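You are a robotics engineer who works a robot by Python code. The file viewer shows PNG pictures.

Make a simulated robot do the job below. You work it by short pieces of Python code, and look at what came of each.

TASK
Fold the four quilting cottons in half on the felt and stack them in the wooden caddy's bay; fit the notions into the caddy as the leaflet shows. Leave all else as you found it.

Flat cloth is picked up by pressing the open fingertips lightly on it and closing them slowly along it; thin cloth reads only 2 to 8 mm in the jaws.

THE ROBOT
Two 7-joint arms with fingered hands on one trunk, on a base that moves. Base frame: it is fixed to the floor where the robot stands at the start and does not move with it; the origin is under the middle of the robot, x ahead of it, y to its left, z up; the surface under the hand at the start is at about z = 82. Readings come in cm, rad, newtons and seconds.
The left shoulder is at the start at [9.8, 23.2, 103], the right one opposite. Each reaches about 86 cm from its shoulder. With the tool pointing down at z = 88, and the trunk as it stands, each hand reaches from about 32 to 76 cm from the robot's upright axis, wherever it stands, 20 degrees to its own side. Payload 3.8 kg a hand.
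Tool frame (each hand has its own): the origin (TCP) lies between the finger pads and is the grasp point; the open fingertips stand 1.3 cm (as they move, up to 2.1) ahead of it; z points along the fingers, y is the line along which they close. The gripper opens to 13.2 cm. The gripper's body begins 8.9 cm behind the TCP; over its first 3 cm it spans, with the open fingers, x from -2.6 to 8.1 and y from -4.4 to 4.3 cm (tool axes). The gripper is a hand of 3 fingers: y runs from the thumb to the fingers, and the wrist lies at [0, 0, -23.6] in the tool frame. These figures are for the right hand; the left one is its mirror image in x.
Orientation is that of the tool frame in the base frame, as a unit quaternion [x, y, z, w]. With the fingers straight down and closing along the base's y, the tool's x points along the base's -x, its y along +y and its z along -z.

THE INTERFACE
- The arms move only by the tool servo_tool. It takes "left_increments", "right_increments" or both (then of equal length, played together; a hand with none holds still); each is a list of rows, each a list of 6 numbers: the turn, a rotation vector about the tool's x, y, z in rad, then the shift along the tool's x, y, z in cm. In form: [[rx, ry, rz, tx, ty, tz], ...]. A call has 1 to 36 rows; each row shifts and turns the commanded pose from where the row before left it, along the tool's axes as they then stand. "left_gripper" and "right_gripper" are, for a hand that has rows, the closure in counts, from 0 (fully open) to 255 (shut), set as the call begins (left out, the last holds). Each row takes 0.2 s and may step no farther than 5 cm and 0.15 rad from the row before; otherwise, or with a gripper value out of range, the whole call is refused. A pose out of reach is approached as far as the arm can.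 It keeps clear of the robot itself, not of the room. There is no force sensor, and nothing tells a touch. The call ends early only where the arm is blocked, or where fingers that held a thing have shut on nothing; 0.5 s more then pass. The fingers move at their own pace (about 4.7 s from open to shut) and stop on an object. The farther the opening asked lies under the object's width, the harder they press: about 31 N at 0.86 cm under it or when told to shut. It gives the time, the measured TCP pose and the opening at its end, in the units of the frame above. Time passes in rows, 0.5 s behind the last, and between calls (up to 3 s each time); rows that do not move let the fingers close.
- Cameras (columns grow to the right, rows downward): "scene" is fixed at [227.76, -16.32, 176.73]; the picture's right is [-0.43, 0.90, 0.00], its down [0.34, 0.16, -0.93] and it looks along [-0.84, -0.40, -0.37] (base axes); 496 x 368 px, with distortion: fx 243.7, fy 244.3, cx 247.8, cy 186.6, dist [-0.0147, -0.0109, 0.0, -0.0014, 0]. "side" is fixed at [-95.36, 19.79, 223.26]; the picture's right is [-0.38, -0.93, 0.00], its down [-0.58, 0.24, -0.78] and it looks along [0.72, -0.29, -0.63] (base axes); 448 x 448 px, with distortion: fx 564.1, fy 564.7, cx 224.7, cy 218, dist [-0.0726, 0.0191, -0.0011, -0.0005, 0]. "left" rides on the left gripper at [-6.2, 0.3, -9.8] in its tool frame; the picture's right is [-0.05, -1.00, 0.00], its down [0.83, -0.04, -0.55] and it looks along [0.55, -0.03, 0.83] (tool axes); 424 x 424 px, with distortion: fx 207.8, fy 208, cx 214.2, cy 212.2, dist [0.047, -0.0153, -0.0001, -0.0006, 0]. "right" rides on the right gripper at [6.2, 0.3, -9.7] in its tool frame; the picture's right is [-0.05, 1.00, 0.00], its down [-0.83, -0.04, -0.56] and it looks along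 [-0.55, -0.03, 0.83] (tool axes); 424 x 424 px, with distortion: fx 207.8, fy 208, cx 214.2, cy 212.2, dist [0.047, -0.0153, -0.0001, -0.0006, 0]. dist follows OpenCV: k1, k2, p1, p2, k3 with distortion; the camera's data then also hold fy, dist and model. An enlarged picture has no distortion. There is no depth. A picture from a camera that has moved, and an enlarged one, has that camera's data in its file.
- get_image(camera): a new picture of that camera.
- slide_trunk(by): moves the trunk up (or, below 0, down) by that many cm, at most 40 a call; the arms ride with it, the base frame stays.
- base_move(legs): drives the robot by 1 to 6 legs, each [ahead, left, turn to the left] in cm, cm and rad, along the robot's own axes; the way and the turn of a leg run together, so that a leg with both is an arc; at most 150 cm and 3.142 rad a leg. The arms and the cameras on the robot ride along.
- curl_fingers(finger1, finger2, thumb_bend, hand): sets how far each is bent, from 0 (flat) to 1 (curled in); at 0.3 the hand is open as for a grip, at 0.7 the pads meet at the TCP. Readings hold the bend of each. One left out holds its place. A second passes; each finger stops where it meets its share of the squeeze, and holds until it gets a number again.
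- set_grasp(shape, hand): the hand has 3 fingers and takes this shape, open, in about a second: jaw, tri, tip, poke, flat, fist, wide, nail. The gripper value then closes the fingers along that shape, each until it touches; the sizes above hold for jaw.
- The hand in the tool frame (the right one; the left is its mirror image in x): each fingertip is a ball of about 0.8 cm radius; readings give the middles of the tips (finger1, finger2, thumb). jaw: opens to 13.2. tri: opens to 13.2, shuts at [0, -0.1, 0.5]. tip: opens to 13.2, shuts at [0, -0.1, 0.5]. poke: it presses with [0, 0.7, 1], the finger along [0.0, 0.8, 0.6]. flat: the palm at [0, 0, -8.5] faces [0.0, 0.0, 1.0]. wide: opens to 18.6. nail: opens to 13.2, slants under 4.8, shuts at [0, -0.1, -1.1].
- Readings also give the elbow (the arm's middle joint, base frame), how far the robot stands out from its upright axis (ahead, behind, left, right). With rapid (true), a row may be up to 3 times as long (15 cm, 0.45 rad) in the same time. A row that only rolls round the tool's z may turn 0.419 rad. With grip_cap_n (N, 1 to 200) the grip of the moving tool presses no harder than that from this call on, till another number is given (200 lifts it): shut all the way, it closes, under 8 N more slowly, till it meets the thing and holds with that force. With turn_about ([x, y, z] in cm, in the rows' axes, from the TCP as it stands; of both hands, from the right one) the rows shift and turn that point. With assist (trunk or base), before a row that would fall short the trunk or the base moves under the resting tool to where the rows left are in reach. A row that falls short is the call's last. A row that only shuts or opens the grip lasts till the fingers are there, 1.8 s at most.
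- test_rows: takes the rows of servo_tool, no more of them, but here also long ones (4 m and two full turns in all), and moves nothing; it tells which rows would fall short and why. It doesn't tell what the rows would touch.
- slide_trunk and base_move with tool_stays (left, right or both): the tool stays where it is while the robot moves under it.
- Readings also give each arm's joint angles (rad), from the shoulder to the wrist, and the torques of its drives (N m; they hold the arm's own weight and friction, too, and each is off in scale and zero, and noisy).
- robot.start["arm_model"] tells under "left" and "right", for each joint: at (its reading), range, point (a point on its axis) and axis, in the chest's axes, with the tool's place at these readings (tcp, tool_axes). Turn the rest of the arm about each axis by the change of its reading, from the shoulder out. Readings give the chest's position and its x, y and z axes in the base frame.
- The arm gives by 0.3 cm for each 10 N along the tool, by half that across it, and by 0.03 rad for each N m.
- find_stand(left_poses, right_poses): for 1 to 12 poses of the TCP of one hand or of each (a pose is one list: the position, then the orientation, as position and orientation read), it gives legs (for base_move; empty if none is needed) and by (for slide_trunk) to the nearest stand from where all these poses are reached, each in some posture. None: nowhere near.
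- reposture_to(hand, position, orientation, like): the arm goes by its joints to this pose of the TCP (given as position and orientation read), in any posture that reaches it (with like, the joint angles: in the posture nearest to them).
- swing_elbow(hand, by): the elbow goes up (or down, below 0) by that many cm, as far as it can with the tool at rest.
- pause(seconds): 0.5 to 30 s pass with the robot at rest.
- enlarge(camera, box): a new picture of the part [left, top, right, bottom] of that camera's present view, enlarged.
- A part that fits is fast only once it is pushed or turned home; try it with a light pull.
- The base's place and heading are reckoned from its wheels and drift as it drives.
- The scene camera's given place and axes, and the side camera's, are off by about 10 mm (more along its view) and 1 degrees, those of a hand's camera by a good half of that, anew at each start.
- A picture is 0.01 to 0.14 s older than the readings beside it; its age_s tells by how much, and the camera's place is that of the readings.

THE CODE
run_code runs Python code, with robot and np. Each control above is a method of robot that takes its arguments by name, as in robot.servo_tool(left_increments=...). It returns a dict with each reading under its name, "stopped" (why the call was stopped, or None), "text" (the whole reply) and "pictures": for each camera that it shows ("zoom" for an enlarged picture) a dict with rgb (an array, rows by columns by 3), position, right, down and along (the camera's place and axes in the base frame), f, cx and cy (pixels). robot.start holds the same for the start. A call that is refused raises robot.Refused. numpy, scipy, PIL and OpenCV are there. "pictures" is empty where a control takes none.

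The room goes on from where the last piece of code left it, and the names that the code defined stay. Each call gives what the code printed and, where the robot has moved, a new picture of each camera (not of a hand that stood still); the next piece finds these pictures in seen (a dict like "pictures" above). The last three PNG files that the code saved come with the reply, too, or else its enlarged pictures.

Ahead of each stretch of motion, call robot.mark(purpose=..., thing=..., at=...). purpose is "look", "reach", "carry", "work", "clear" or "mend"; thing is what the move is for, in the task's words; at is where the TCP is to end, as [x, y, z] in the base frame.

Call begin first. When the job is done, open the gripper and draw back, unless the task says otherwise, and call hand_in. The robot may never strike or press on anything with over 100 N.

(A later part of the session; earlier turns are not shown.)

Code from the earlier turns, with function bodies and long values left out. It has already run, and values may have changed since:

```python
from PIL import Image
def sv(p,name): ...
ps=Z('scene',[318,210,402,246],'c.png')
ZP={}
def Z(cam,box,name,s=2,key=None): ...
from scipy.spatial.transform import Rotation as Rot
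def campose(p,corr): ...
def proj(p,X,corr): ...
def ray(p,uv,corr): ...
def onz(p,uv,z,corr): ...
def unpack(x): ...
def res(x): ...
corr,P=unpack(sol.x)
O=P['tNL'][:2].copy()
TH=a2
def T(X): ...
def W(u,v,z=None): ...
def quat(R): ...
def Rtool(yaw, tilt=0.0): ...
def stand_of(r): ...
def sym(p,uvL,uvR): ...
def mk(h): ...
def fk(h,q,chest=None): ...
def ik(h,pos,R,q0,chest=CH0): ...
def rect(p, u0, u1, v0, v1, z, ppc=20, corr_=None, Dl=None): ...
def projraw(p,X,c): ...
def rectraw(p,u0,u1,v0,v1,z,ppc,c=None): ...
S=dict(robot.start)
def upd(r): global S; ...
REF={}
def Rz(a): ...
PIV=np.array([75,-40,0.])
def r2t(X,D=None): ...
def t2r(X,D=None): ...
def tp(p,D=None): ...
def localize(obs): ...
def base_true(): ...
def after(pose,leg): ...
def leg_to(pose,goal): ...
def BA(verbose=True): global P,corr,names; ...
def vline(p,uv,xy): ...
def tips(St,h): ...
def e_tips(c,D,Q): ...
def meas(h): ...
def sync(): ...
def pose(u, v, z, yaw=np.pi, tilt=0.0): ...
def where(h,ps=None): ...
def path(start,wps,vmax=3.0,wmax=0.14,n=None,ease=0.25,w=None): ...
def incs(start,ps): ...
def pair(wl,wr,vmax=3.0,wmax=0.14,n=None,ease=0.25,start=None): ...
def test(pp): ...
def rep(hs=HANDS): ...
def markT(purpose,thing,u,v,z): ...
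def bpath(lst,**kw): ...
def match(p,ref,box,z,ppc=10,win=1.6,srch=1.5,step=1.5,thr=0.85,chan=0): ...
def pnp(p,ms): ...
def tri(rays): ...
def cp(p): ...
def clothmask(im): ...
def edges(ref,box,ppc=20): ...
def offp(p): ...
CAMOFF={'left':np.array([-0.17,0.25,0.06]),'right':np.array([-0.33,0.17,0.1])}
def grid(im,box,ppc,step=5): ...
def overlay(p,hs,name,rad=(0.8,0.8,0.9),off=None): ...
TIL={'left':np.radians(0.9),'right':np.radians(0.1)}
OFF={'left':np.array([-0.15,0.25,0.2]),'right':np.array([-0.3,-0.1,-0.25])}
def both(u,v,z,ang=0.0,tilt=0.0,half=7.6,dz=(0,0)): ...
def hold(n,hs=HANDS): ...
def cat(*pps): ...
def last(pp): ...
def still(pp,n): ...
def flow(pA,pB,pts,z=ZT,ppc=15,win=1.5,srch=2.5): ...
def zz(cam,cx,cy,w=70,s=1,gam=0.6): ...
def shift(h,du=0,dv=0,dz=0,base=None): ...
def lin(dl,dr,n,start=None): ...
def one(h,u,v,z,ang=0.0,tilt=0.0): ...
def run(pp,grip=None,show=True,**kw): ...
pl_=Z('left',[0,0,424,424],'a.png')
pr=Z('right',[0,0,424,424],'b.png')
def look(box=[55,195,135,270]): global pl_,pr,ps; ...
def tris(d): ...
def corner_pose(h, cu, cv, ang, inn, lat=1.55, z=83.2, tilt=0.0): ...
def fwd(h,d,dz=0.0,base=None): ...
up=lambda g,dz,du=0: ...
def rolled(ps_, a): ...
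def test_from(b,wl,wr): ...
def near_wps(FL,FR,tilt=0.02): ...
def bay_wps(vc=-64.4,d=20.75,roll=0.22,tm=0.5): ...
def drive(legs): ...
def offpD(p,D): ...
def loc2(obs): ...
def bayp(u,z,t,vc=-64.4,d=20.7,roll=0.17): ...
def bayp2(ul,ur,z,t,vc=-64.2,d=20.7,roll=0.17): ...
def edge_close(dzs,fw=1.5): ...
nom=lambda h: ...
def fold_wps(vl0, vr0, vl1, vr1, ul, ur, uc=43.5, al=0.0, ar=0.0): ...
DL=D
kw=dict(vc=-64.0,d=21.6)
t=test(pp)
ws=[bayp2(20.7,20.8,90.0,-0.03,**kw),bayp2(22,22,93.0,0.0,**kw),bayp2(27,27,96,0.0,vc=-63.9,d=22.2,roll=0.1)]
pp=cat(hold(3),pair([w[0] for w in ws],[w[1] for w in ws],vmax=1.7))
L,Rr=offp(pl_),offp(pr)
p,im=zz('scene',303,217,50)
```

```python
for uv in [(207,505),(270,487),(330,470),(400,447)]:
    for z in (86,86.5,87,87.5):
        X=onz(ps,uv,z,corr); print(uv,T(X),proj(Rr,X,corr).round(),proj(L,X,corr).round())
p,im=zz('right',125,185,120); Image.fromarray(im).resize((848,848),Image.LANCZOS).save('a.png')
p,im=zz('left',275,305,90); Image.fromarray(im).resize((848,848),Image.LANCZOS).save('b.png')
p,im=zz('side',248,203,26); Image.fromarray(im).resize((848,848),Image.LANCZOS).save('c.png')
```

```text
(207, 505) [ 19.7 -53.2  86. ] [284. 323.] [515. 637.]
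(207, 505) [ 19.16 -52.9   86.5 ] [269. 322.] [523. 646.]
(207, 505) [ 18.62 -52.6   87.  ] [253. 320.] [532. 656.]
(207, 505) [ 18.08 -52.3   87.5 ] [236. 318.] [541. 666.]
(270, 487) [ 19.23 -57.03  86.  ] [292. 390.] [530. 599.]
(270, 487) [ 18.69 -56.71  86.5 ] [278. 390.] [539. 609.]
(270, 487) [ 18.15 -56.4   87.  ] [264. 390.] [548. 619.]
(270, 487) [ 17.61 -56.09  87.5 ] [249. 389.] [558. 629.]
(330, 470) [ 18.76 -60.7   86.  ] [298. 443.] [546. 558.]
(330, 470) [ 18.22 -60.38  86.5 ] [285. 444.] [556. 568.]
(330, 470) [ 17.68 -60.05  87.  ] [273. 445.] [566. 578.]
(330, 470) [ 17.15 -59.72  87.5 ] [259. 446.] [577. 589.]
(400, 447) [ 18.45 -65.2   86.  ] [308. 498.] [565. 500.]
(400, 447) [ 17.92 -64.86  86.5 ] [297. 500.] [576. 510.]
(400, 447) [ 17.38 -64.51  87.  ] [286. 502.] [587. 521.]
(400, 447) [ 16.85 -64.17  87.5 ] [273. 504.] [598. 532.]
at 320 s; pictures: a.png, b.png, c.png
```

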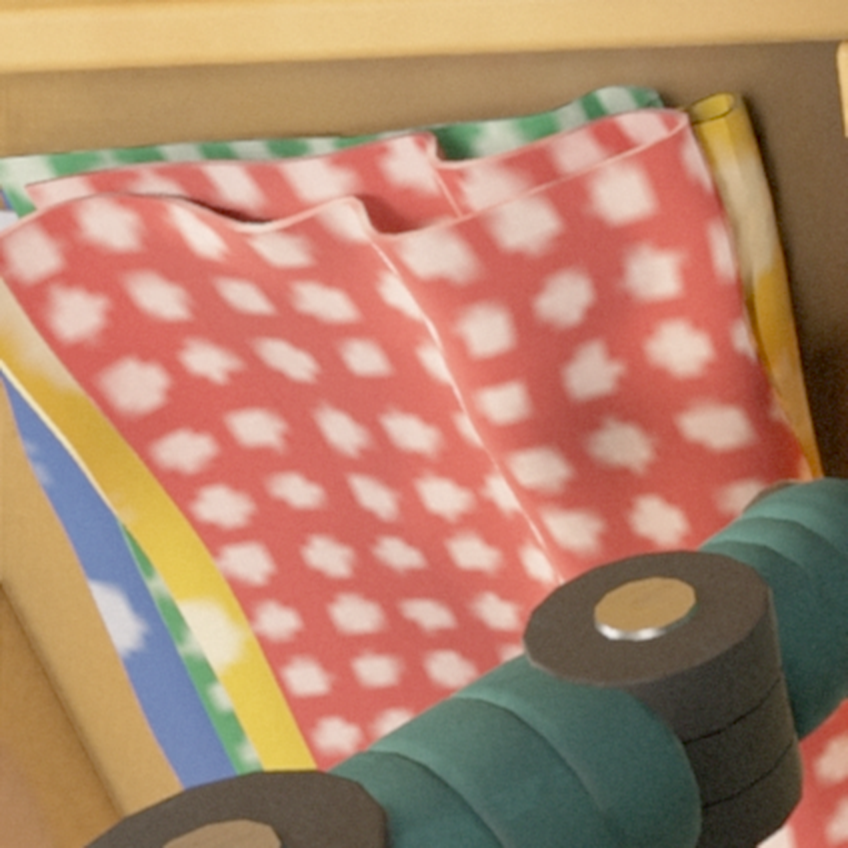

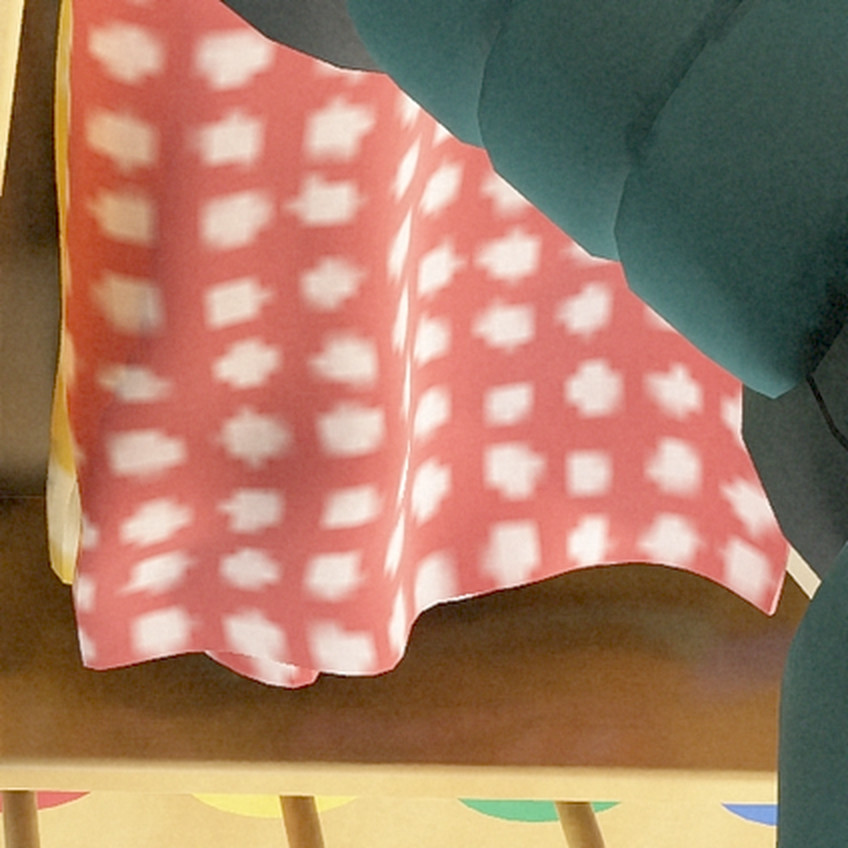

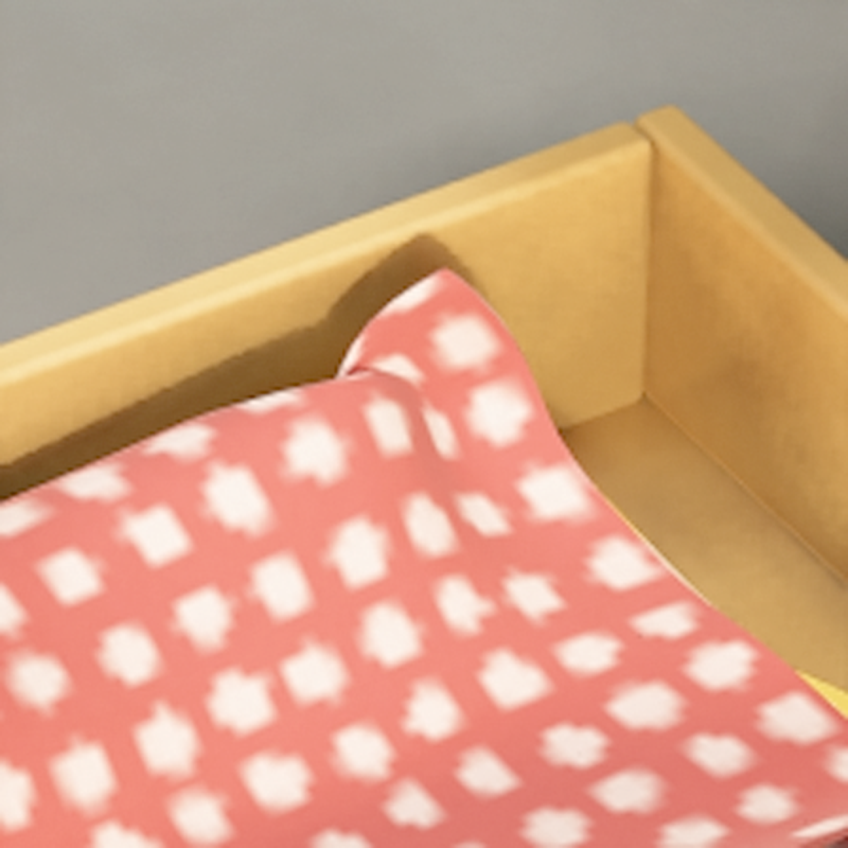

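```python
import inspect
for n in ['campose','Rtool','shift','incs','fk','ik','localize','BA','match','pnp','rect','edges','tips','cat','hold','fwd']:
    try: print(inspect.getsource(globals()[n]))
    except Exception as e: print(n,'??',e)
for k,v in P.items(): print(k,T(v).round(2))
print('DL',DL,'PIV',PIV,'TH',TH,'O',O,'OFF',OFF,'TIL',TIL,'CAMOFF',CAMOFF,'corr',corr)
print(base_true()); rep()
print({k:v for k,v in S.items() if k!='text'})
print(ZP.keys(), REF.keys())
look([65,150,305,310])
```

```text
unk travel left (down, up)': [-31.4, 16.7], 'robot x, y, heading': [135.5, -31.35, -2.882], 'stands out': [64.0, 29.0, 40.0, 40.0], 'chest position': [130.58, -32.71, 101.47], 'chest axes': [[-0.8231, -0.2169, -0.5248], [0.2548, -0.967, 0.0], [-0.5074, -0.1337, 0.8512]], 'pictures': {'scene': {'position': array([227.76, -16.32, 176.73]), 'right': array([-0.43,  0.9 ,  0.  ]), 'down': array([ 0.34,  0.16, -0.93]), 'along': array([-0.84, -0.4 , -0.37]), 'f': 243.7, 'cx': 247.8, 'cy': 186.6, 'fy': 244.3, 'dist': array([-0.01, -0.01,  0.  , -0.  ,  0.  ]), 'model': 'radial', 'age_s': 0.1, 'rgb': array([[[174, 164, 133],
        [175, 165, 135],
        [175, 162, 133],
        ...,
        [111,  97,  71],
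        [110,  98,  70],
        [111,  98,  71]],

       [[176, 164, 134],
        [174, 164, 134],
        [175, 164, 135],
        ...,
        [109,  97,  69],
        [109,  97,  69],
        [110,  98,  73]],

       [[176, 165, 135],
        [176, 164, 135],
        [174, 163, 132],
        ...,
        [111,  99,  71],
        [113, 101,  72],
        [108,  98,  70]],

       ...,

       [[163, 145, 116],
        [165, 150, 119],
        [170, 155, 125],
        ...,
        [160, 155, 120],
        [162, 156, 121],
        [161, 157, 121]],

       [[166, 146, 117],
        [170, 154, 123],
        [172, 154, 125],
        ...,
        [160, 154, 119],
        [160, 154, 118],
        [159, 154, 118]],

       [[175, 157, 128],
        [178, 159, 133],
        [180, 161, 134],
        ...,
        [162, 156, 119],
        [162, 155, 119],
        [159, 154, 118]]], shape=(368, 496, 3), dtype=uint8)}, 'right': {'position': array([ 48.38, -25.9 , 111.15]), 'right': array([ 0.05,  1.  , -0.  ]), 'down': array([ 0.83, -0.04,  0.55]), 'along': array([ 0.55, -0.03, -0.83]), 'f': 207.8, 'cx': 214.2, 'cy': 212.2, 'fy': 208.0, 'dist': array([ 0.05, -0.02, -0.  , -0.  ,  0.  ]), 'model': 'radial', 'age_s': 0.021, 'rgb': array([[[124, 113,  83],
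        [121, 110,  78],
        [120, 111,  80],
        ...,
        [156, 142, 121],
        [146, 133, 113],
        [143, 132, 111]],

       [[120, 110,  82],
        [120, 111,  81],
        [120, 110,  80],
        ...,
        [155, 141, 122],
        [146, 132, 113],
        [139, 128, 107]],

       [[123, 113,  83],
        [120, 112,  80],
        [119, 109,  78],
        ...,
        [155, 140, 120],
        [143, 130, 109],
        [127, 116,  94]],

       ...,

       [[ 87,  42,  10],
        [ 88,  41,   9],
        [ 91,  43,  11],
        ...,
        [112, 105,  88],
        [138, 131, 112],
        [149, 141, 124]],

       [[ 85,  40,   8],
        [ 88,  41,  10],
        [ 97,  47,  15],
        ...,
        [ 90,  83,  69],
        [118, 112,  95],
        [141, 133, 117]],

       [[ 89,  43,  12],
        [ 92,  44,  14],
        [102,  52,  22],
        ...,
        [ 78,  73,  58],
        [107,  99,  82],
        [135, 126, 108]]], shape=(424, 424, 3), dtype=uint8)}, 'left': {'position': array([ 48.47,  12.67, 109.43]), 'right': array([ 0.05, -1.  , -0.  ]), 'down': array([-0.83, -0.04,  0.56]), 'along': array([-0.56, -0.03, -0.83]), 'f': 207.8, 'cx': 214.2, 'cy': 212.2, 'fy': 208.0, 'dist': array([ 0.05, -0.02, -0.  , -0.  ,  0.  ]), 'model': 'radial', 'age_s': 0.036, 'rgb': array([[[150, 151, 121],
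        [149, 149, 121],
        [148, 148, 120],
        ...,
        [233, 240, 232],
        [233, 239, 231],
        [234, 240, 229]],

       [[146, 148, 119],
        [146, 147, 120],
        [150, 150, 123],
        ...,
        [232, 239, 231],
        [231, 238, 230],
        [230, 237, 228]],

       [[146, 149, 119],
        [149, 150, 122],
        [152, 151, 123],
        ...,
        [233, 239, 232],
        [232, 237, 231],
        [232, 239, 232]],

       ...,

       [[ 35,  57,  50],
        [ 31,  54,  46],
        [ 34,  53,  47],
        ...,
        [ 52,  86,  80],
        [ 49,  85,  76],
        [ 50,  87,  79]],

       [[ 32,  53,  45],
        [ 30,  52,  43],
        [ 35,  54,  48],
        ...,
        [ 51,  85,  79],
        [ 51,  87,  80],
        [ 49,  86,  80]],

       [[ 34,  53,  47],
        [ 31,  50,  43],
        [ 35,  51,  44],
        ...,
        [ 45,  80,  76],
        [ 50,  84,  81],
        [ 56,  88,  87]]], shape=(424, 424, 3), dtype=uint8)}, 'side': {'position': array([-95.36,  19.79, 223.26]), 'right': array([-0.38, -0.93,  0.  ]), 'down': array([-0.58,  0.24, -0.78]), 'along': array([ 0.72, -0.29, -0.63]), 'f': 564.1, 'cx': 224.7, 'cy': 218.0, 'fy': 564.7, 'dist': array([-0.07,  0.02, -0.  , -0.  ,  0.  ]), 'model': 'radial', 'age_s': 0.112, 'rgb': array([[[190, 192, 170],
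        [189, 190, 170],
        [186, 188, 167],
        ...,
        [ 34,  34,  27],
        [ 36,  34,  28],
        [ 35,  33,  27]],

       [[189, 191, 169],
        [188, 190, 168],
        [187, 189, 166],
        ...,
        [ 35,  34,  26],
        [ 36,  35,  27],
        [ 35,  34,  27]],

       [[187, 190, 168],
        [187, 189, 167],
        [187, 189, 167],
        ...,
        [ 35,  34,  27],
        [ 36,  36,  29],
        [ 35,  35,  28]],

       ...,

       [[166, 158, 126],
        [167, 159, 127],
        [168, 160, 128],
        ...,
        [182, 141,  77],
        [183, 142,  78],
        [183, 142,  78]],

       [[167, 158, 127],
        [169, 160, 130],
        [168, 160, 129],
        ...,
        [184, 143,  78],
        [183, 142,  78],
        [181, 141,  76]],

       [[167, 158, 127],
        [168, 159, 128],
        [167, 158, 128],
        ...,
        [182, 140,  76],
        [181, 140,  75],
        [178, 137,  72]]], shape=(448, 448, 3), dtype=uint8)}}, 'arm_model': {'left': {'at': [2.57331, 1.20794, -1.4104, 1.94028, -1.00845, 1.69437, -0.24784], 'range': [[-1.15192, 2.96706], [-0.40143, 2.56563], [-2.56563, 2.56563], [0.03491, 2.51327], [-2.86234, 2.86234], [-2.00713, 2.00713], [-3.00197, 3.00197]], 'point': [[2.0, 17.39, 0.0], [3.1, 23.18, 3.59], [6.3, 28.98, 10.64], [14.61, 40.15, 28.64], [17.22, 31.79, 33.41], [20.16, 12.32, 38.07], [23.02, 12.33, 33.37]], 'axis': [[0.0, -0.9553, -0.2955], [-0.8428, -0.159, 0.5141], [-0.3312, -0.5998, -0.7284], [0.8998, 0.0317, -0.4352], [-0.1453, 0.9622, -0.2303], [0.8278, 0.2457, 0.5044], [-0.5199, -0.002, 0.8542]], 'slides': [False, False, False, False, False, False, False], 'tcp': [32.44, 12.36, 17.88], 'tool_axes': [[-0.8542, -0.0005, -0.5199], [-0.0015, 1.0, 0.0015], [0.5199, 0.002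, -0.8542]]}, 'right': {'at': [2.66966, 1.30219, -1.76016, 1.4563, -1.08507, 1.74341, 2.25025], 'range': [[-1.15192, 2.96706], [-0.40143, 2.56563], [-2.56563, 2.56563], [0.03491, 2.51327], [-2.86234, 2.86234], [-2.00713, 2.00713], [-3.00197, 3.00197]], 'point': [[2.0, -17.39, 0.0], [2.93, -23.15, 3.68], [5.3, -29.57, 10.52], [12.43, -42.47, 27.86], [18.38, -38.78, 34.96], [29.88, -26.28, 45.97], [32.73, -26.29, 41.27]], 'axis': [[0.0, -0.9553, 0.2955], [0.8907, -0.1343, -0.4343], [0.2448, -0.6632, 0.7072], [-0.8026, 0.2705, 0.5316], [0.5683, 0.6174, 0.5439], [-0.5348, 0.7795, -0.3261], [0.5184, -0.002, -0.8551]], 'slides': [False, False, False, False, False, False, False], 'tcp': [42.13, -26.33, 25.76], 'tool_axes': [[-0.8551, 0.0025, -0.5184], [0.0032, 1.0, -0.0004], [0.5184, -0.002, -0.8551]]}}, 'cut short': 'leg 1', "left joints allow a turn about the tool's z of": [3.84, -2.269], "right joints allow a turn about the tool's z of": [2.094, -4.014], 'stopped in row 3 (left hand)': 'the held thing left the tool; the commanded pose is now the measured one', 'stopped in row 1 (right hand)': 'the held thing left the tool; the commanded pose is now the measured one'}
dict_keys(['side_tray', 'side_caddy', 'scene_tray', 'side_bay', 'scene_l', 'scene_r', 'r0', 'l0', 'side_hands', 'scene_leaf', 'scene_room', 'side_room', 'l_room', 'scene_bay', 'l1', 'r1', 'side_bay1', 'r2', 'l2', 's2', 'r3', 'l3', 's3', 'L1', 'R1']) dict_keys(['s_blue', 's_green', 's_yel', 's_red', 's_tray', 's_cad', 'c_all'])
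at 320 s; pictures: a.png, b.png, c.png
```

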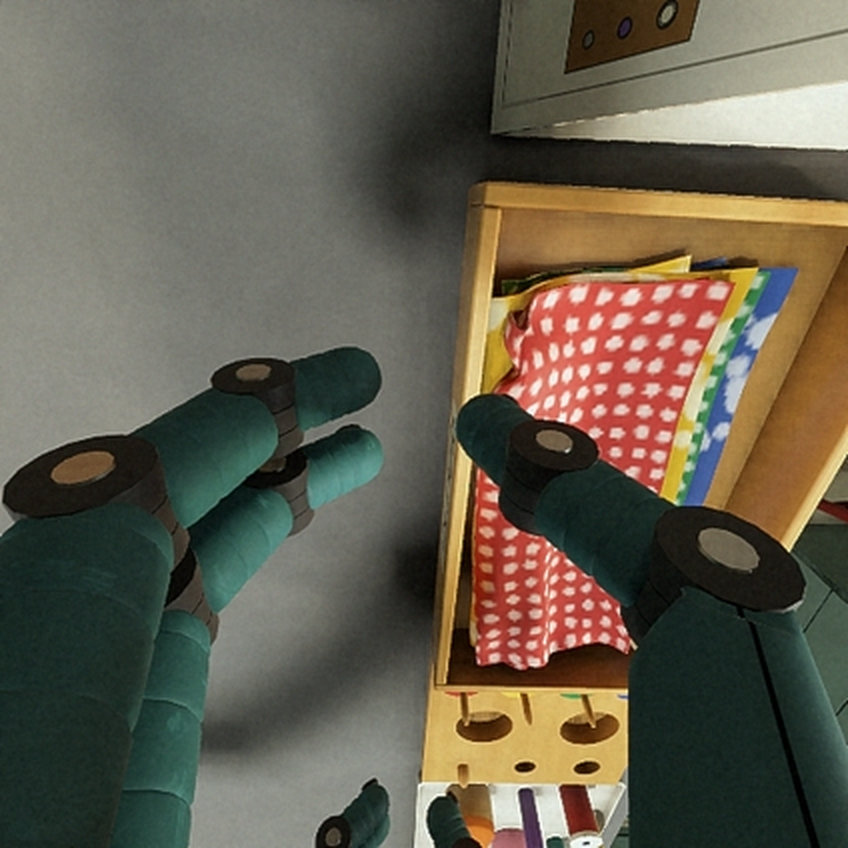

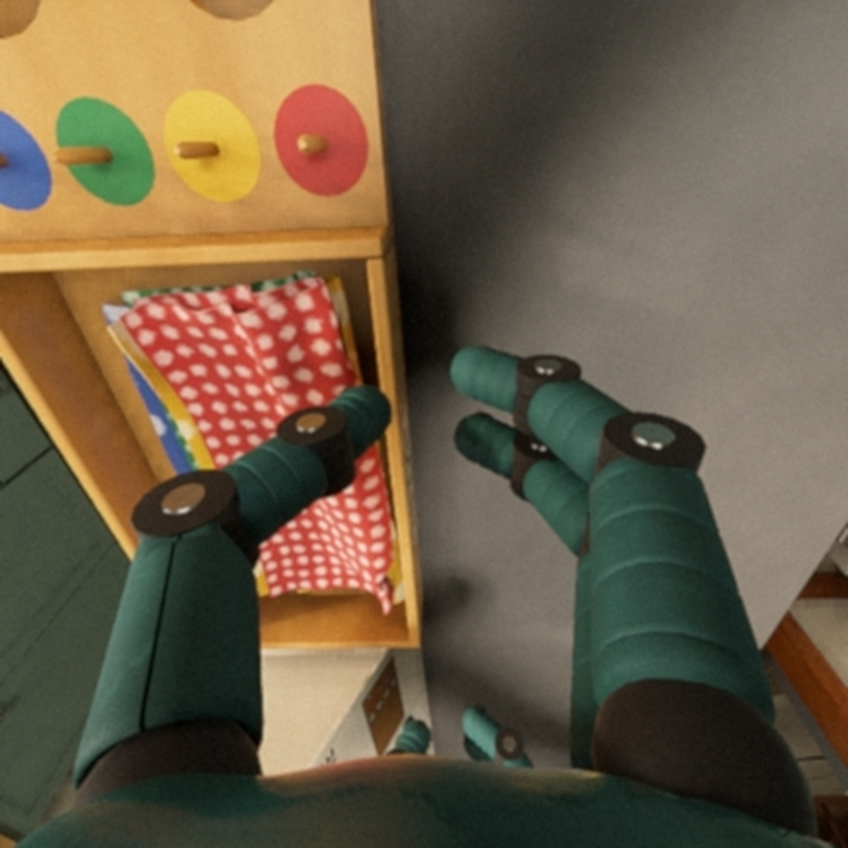

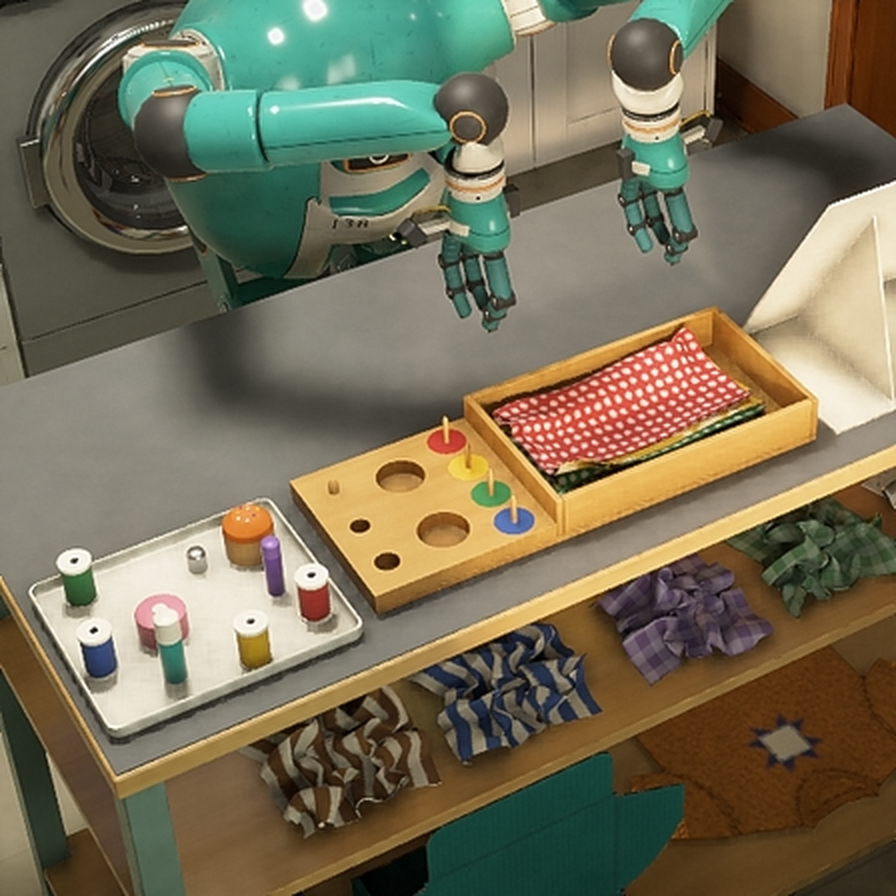

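```python
for k,v in P.items(): print(k,T(v).round(2))
print('DL',DL,'PIV',PIV,'TH',TH,'O',O,'OFF',OFF,'TIL',TIL,'CAMOFF',CAMOFF,'corr',corr)
print(base_true()); rep()
print([k for k in S])
```

```text
bFL [57.5  -5.71 82.18]
bFR [ 56.08 -31.6   82.02]
bNL [31.21 -4.02 82.07]
bNR [ 29.95 -29.96  82.17]
cFL [ 25.63 -29.18  84.46]
cNL [  6.1  -28.87  84.49]
d_b [  8.41 -45.46  84.53]
d_g [ 13.2  -45.53  84.52]
d_r [ 22.79 -45.68  84.54]
d_y [ 18.01 -45.6   84.51]
gFL [ 56.74 -34.98  82.05]
gFR [ 56.98 -60.87  82.07]
gNL [ 30.55 -34.68  82.07]
gNR [ 30.73 -60.58  82.08]
glue [ 8.4  -9.29 90.02]
h_g [  9.81 -32.07  84.49]
h_n [ 15.83 -32.16  84.51]
lfB [  4.82 -82.84  82.07]
lfFL [ 23.41 -82.87  82.07]
lfFR [  23.95 -124.87   82.07]
lfTL [  9.02 -82.76 108.42]
lfTR [   9.41 -124.8   108.42]
needle [ 13.73 -22.07  88.89]
p_b [  8.35 -45.47  87.73]
p_g [ 13.2  -45.56  87.75]
p_r [ 22.82 -45.74  87.74]
p_y [ 17.99 -45.65  87.75]
pinc [ 20.14 -22.38  87.41]
rFL [ 56.56 -94.72  82.08]
rFR [  57.2  -120.76   82.06]
rNL [ 30.47 -94.96  82.07]
rNR [  31.08 -120.9    82.07]
sp_b [12.85 -3.79 87.32]
sp_g [22.78 -5.6  87.32]
sp_r [  9.06 -23.89  87.31]
sp_y [  6.38 -16.48  87.33]
tFL [59.4  -0.03 81.99]
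tFR [  59.75 -125.31   82.01]
tNL [ 0.18 -0.2  81.87]
tape [ 14.17 -10.51  85.56]
thim [ 20.89 -16.89  84.56]
tpeg [ 21.86 -32.34  86.09]
wFL [ 25.22 -49.23  87.32]
wFR [ 24.81 -80.68  87.26]
wNL [  5.89 -48.86  87.31]
wNR [  5.37 -80.36  87.28]
w_p [ 10.97 -38.88  84.5 ]
w_t [ 20.41 -39.06  84.5 ]
yFL [ 57.24 -65.35  82.07]
yFR [ 56.62 -91.38  82.09]
yNL [ 31.13 -64.27  82.12]
yNR [ 30.38 -90.28  82.09]
fFR [ 28.29 -82.7   79.11]
iFL [ 24.55 -49.95  87.34]
iFR [ 24.1  -79.82  87.32]
iNL [  6.28 -49.67  87.33]
iNR [  5.92 -79.58  87.31]
DL [-6.67  0.84 -0.08  0.  ] PIV [ 75. -40.   0.] TH 0.16539290972622123 O [35.43 11.98] OFF {'left': array([-0.15,  0.25,  0.2 ]), 'right': array([-0.3 , -0.1 , -0.25])} TIL {'left': np.float64(0.015707963267948967), 'right': np.float64(0.0017453292519943296)} CAMOFF {'left': array([-0.17,  0.25,  0.06]), 'right': array([-0.33,  0.17,  0.1 ])} corr {'scene': array([ 0.  , -0.  ,  0.01, -0.52, -0.11, -0.09]), 'side': array([0.01, 0.  , 0.  , 0.57, 0.46, 0.35]), 'left': array([ 0.01, -0.01,  0.  ,  0.27, -0.11,  0.68]), 'right': array([ 0.  , -0.  , -0.  ,  0.28,  0.2 , -0.88])}
(np.float64(84.7834783856149), np.float64(-62.44284994393068), np.float64(-3.131975164188164))
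left at [ 27.17 -75.21  95.88] err [0.   0.05 0.08] rot [ 0.19  0.09 -0.04] w 1.86 tips [[-1.23, 1.74, 0.49], [1.19, 1.67, 0.48], [-0.04, -1.77, 0.42]] 
   q [2.55, 0.922, -1.681, 1.347, -1.161, 1.66, 0.908] tq [14.66, 1.83, 5.77, -3.9, 0.16, 0.18, 0.05]
right at [ 27.35 -52.61  96.32] err [0.03 0.1  0.07] rot [0.24 0.17 0.06] w 1.76 tips [[1.28, 1.74, 0.59], [-1.22, 1.7, 0.5], [-0.04, -1.76, 0.36]] 
   q [2.433, 0.927, -1.466, 1.344, -1.215, 1.71, 0.965] tq [15.46, 2.49, 6.56, -1.43, 0.12, 0.1, 0.04]
['stopped', 'text', 'time', 'left_position', 'left_orientation', 'left_grip_width', 'left_shape', 'left_bend', 'left_fingertips', 'left_joint angles', 'left_joint torques', 'left_elbow', 'right_position', 'right_orientation', 'right_grip_width', 'right_shape', 'right_bend', 'right_fingertips', 'right_joint angles', 'right_joint torques', 'right_elbow', 'trunk travel left (down, up)', 'robot x, y, heading', 'stands out', 'chest position', 'chest axes', 'pictures', 'arm_model', 'cut short', "left joints allow a turn about the tool's z of", "right joints allow a turn about the tool's z of", 'stopped in row 3 (left hand)', 'stopped in row 1 (right hand)']
at 320 s; pictures: none, as the robot has not moved
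```

```python
import os,glob
print(sorted(glob.glob('*.png'),key=os.path.getmtime))
for k,p in ZP.items(): print(k,p['rgb'].shape,p['cam'])
p=Z('scene',[0,0,496,368],'a.png',s=2)
p=Z('side',[0,0,448,448],'b.png',s=2)
```

```text
['leaf.png', 'table.png', 'side.png', 'a.png', 'b.png', 'c.png']
side_tray (448, 448, 3) side
side_caddy (448, 448, 3) side
scene_tray (369, 496, 3) scene
side_bay (448, 448, 3) side
scene_l (369, 496, 3) scene
scene_r (369, 496, 3) scene
r0 (424, 424, 3) right
l0 (424, 424, 3) left
side_hands (448, 448, 3) side
scene_leaf (369, 496, 3) scene
scene_room (369, 496, 3) scene
side_room (448, 448, 3) side
l_room (424, 424, 3) left
scene_bay (369, 496, 3) scene
l1 (424, 424, 3) left
r1 (424, 424, 3) right
side_bay1 (448, 448, 3) side
r2 (424, 424, 3) right
l2 (424, 424, 3) left
s2 (448, 448, 3) side
r3 (424, 424, 3) right
l3 (424, 424, 3) left
s3 (448, 448, 3) side
L1 (424, 424, 3) left
R1 (424, 424, 3) right
at 320 s; pictures: a.png, b.png
```

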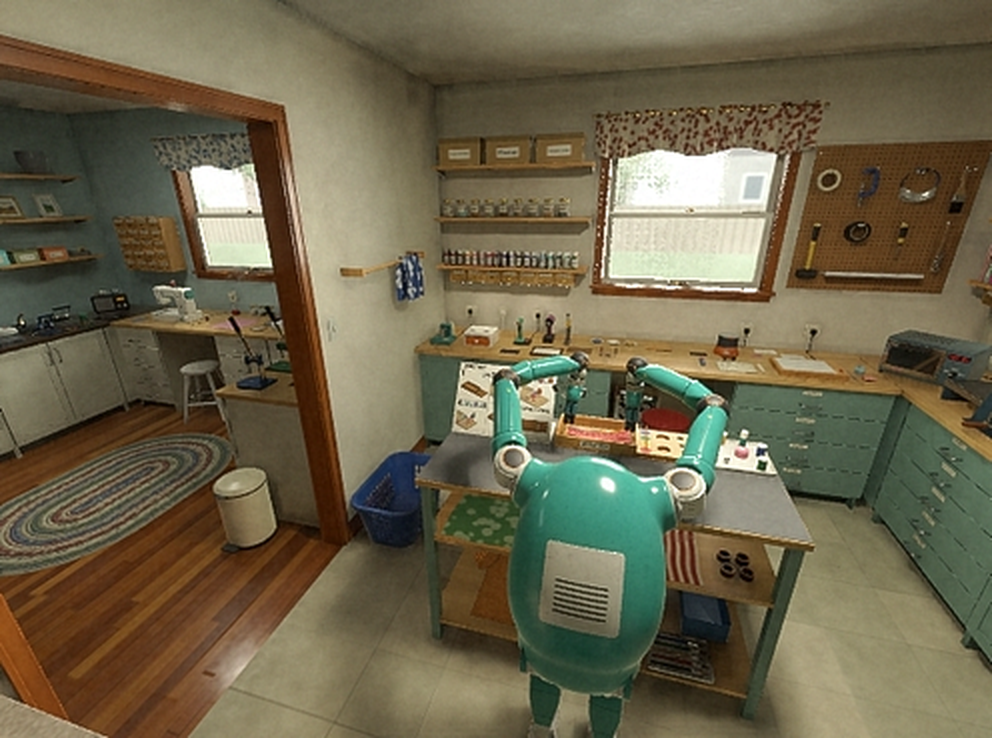

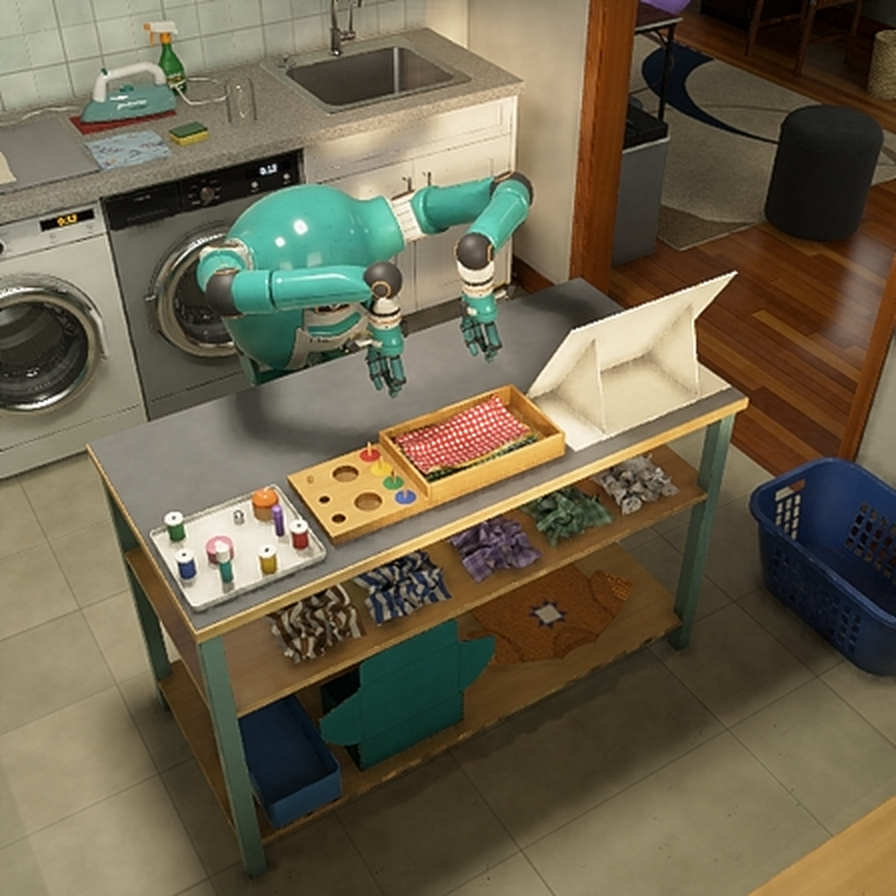

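View leaf.png

```text
The path leaf.png is not an absolute path, it should start with `/`. Maybe you meant /leaf.png?
```

```python
print(os.getcwd())
im=Image.open('leaf.png'); print(im.size); im.save('a.png')
p=Z('side',[70,235,170,310],'b.png',s=2)
p=Z('side',[140,210,220,280],'c.png',s=2)
```

```text
/workdir/runs/start0
(496, 369)
at 320 s; pictures: a.png, b.png, c.png
```

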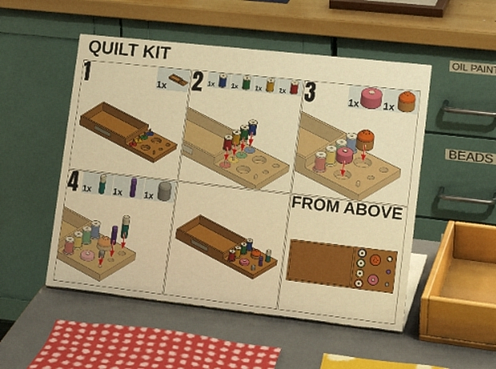

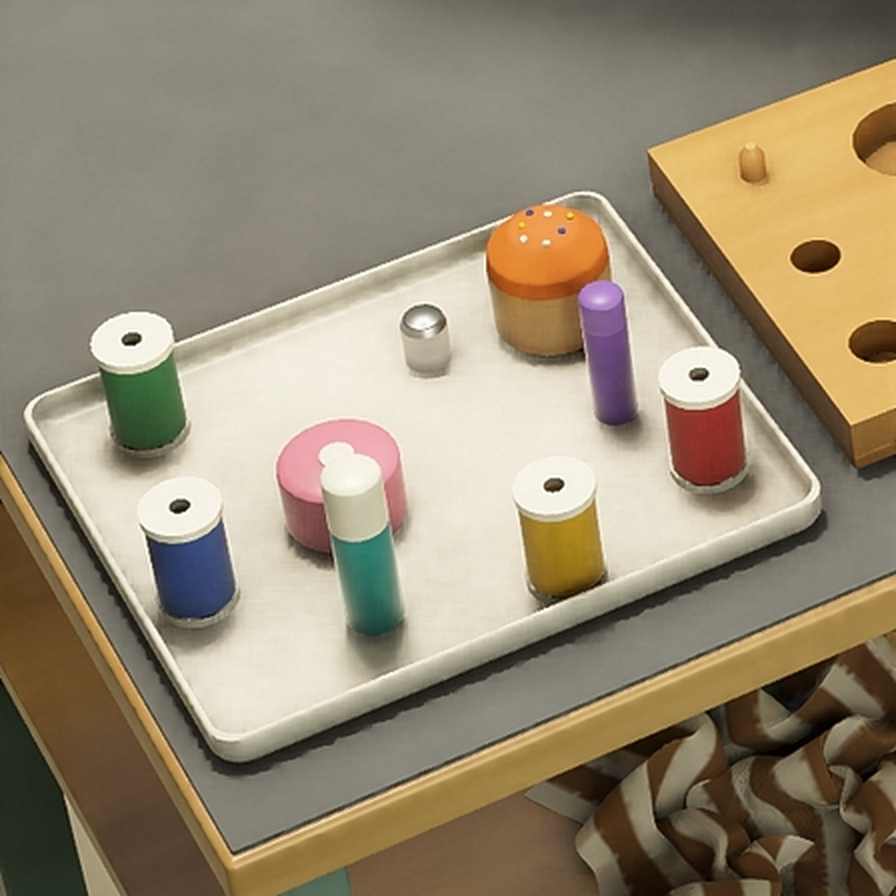

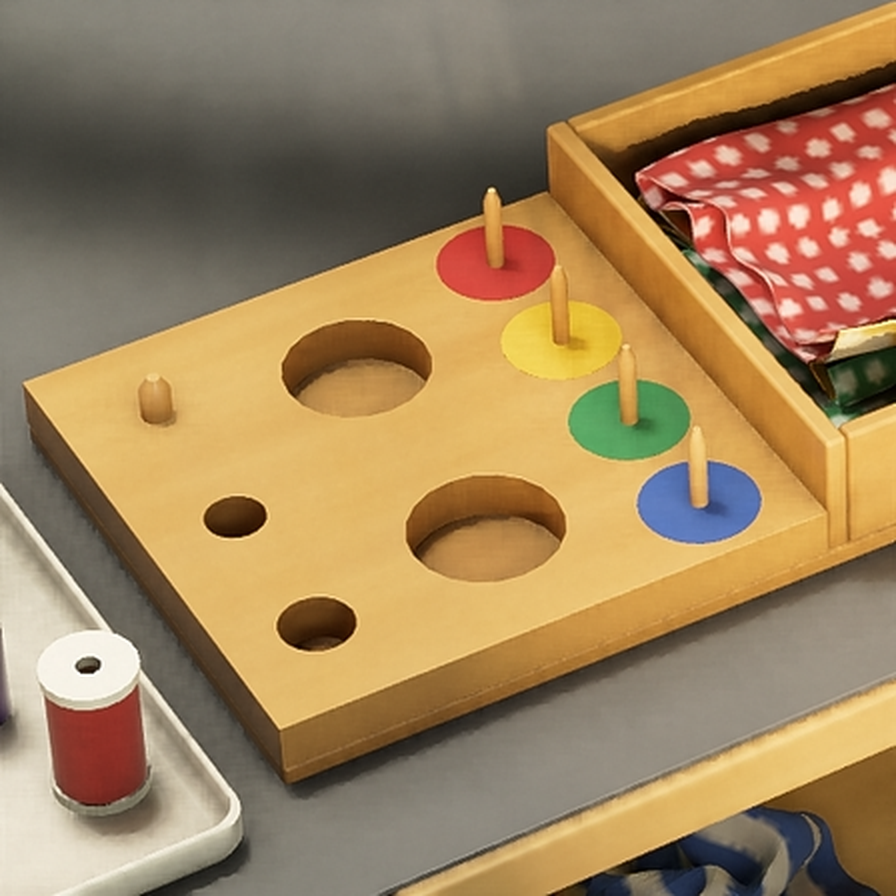

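```python
p=Z('side',[190,180,280,255],'a.png',s=2)
p=Z('left',[210,80,424,360],'b.png',s=2)
p=Z('right',[20,110,240,330],'c.png',s=2)
```

```text
at 320 s; pictures: a.png, b.png, c.png
```

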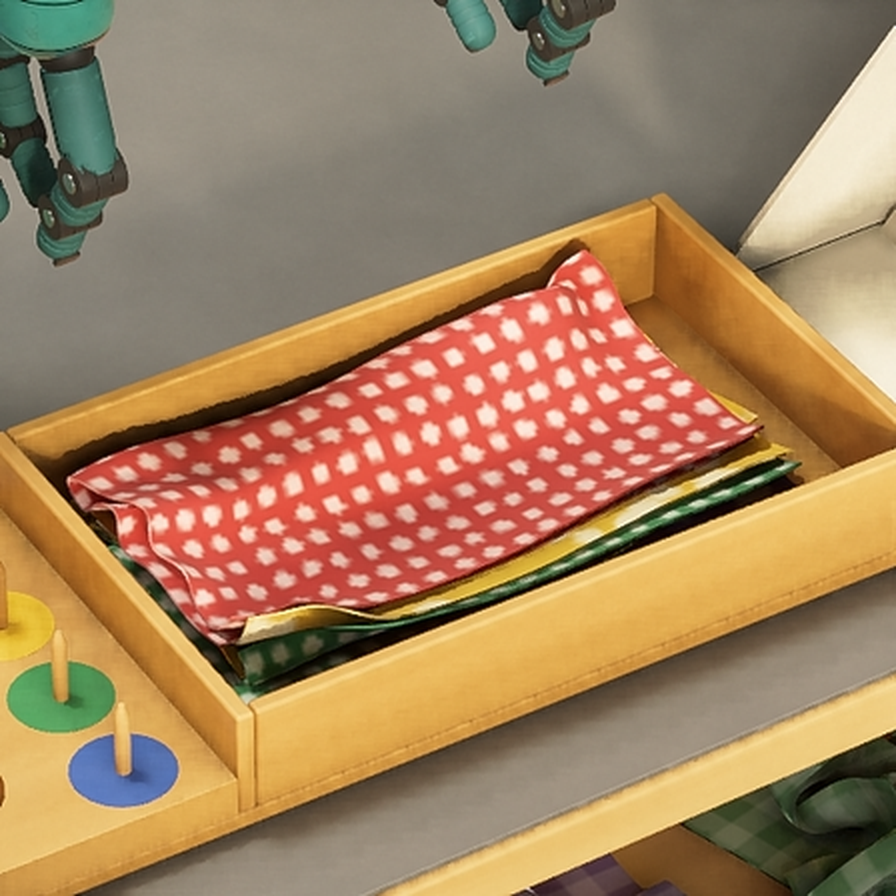

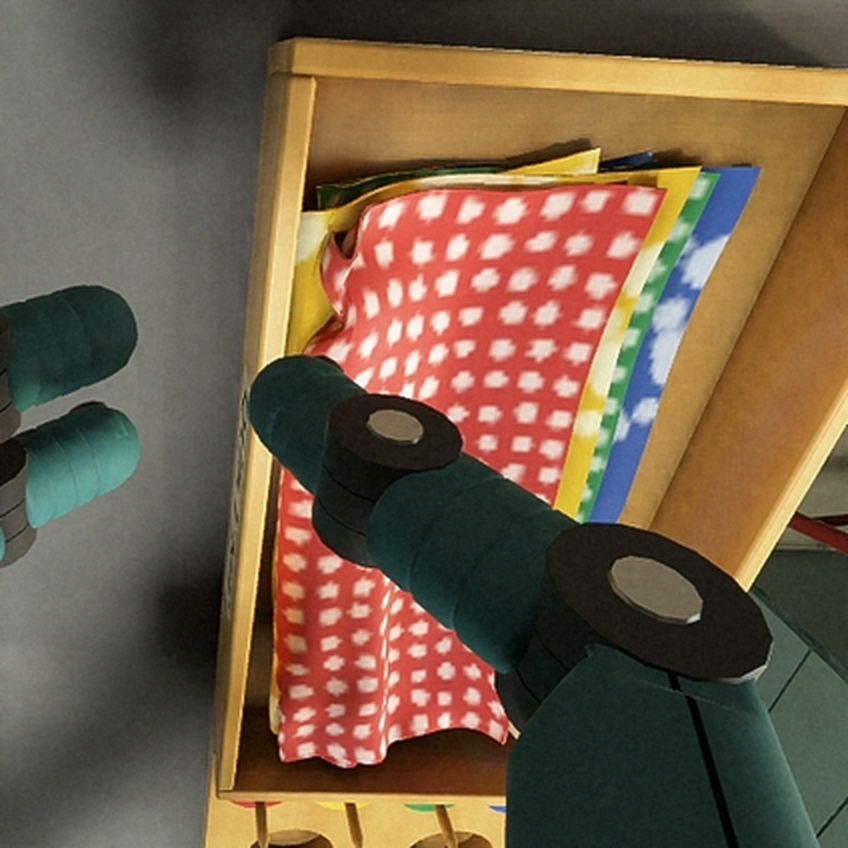

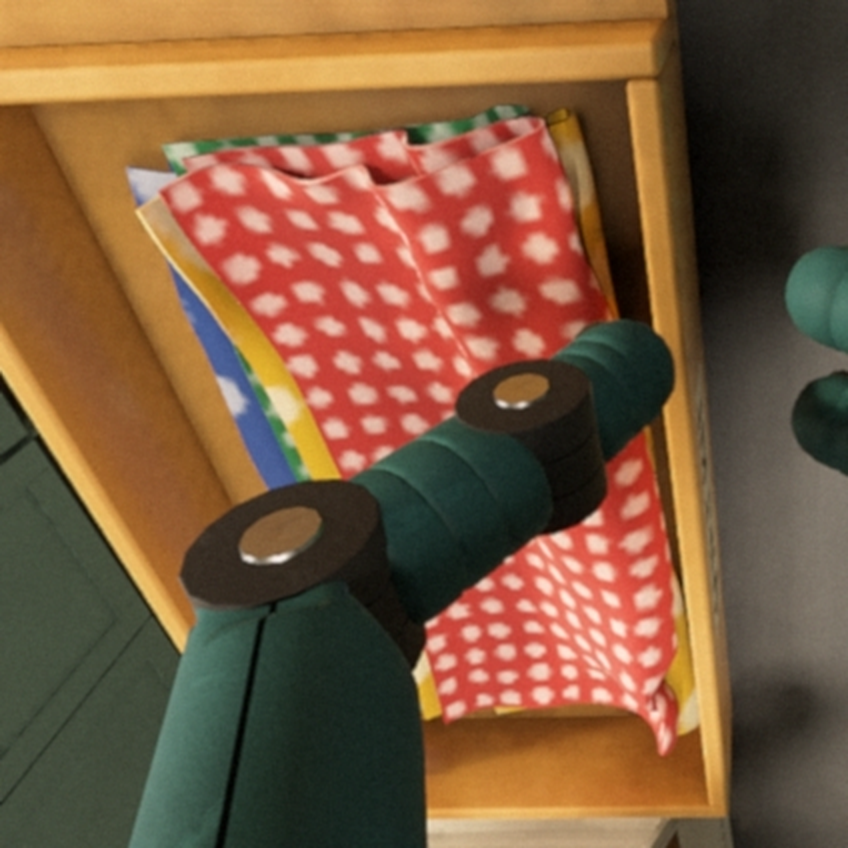

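```python
def Rdown(a,lean=0.0,lean_dir=0.0):
    # table-frame: tool z down, tool y (thumb->fingers) at angle a (deg); lean: fingers point toward lean_dir (deg) by lean rad
    R=Rtool(TH+np.radians(a)-np.pi,0.0)
    if lean:
        d=np.radians(lean_dir)+TH; ax=np.array([np.sin(d),-np.cos(d),0.]); R=Rot.from_rotvec(ax*lean).as_matrix()@R
    return R
def G(u,v,z,a,lean=0.0,lean_dir=0.0):
    return t2r(W(u,v,z)),Rz(-DL[2])@Rdown(a,lean,lean_dir)
print(Rdown(270,0.3,270).round(2))
def as_from(stand,ps_):
    # the pose that stands to the present base as ps_ does to the candidate stand
    u,v,h=base_true(); a=h-stand[2]; Rm=Rz(a)
    X=r2t(ps_[0]); c=W(stand[0],stand[1],0); c2=W(u,v,0)
    return t2r(Rm@(X-c)+c2),Rm@ps_[1]
def short(t): return '\n'.join(l for l in t.split('\n') if 'fingertips' not in l)
tour=[(12.85,-3.8,94,270),(12.85,-3.8,86.5,270),(8.4,-45.5,94,270),(8.4,-45.5,88.5,270),(22.8,-5.6,94,270),(22.8,-5.6,86.5,270),(13.2,-45.5,88.5,270),(6.4,-16.5,86.5,220),(18,-45.6,88.5,270),(9,-23.9,86.5,270),(22.8,-45.7,96,270),(22.8,-45.7,88.5,270),(14.2,-10.5,85,250),(20.4,-39,85.5,190),(20.1,-22.4,85.8,225),(11,-38.9,86,190),(8.4,-9.3,87,225),(9.8,-32,87,200),(13.7,-22,87,270),(20.9,-16.9,84,270),(21.9,-32.3,86,270)]
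for stand in [(-33,-14,0),(-33,-8,0),(-30,-18,0),(-36,-18,0)]:
    wr=[as_from(stand,G(*t)) for t in tour]
    wl=[as_from(stand,G(12,20,100,180,0.3,270))]*len(wr)
    print(stand); print(short(test({'left':wl[:11],'right':wr[:11]}))); print(short(test({'left':wl[11:],'right':wr[11:]})))
```

```text
[[ 0.99  0.16  0.05]
 [ 0.16 -0.94 -0.29]
 [-0.    0.3  -0.96]]
(-33, -14, 0)
every row is in reach
every row is in reach
(-33, -8, 0)
every row is in reach
every row is in reach
(-30, -18, 0)
every row is in reach
every row is in reach
(-36, -18, 0)
every row is in reach
every row is in reach
at 320 s; pictures: scene, side
```

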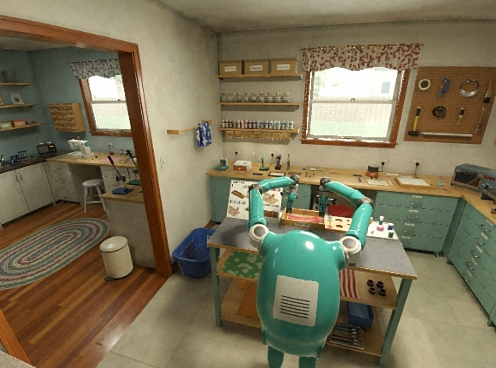

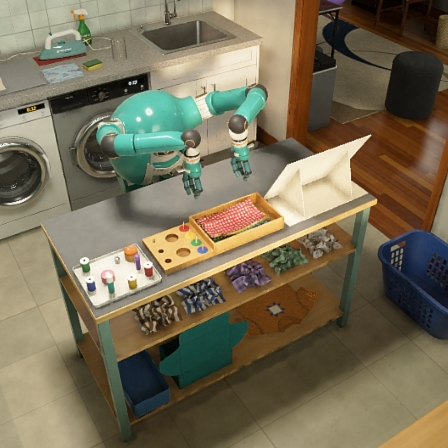

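```python
p0=base_true()
g1=(89,-14,-np.pi); g2=(28,47,-np.pi/2); g3=(-33,-14,0.0)
legs=[leg_to(p0,g1),leg_to(g1,g2),leg_to(g2,g3)]
print(np.round(legs,3))
markT('reach','blue spool',25,-24,96)
r=drive(legs); sync(); print(short(r['text']))
look([65,200,225,310])
```

```text
[[ -4.45 -48.42  -0.01]
 [ -0.   -95.82   1.57]
 [ -0.   -95.82   1.57]]
None leg 2, 3 (np.float64(-34.519533391246995), np.float64(-12.094793566648786), np.float64(-0.07797516418816382))
left at [24.18 -4.29 95.85] err [0.14 0.12 0.05] rot [-0.28  0.08  0.16] w 1.86 tips [[-1.23, 1.74, 0.49], [1.19, 1.67, 0.48], [-0.04, -1.77, 0.42]] 
   q [2.548, 0.92, -1.679, 1.347, -1.161, 1.662, 0.908] tq [15.15, 1.57, 5.58, -3.91, 0.07, 0.13, 0.09]
right at [ 22.16 -26.76  96.26] err [0.25 0.13 0.01] rot [-0.09  0.01  0.26] w 1.76 tips [[1.28, 1.74, 0.59], [-1.22, 1.7, 0.5], [-0.04, -1.76, 0.36]] 
   q [2.433, 0.927, -1.466, 1.342, -1.215, 1.71, 0.965] tq [15.2, 3.17, 6.18, -1.13, 0.04, 0.0, 0.1]
time: 341.2
left_position: [62.39, 10.0, 95.85]
left_orientation: [0.762, -0.646, -0.032, -0.036]
left_grip_width: 1.86
left_shape: jaw
left_bend: [0.64, 0.64, 0.64]
left_joint angles: [2.548, 0.92, -1.679, 1.347, -1.161, 1.662, 0.908]
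left_joint torques: [15.15, 1.57, 5.58, -3.91, 0.07, 0.13, 0.09]
left_elbow: [38.91, 25.99, 117.3]
right_position: [66.0, -12.27, 96.26]
right_orientation: [0.764, -0.646, 0.001, 0.0]
right_grip_width: 1.76
right_shape: jaw
right_bend: [0.65, 0.65, 0.64]
right_joint angles: [2.433, 0.927, -1.466, 1.342, -1.215, 1.71, 0.965]
right_joint torques: [15.2, 3.17, 6.18, -1.13, 0.04, 0.0, 0.1]
right_elbow: [51.02, -37.58, 114.79]
trunk travel left (down, up): [-31.4, 16.8]
robot x, y, heading: [7.45, -12.08, 0.172]
stands out: [64.0, 29.0, 40.0, 40.0]
chest position: [12.71, -11.11, 101.46]
chest axes: [[0.8384, 0.1471, -0.5248], [-0.1726, 0.985, 0.0004], [0.517, 0.0902, 0.8512]]
cut short: leg 2, 3
at 341 s; pictures: scene, right, left, side, a.png, b.png, c.png
```

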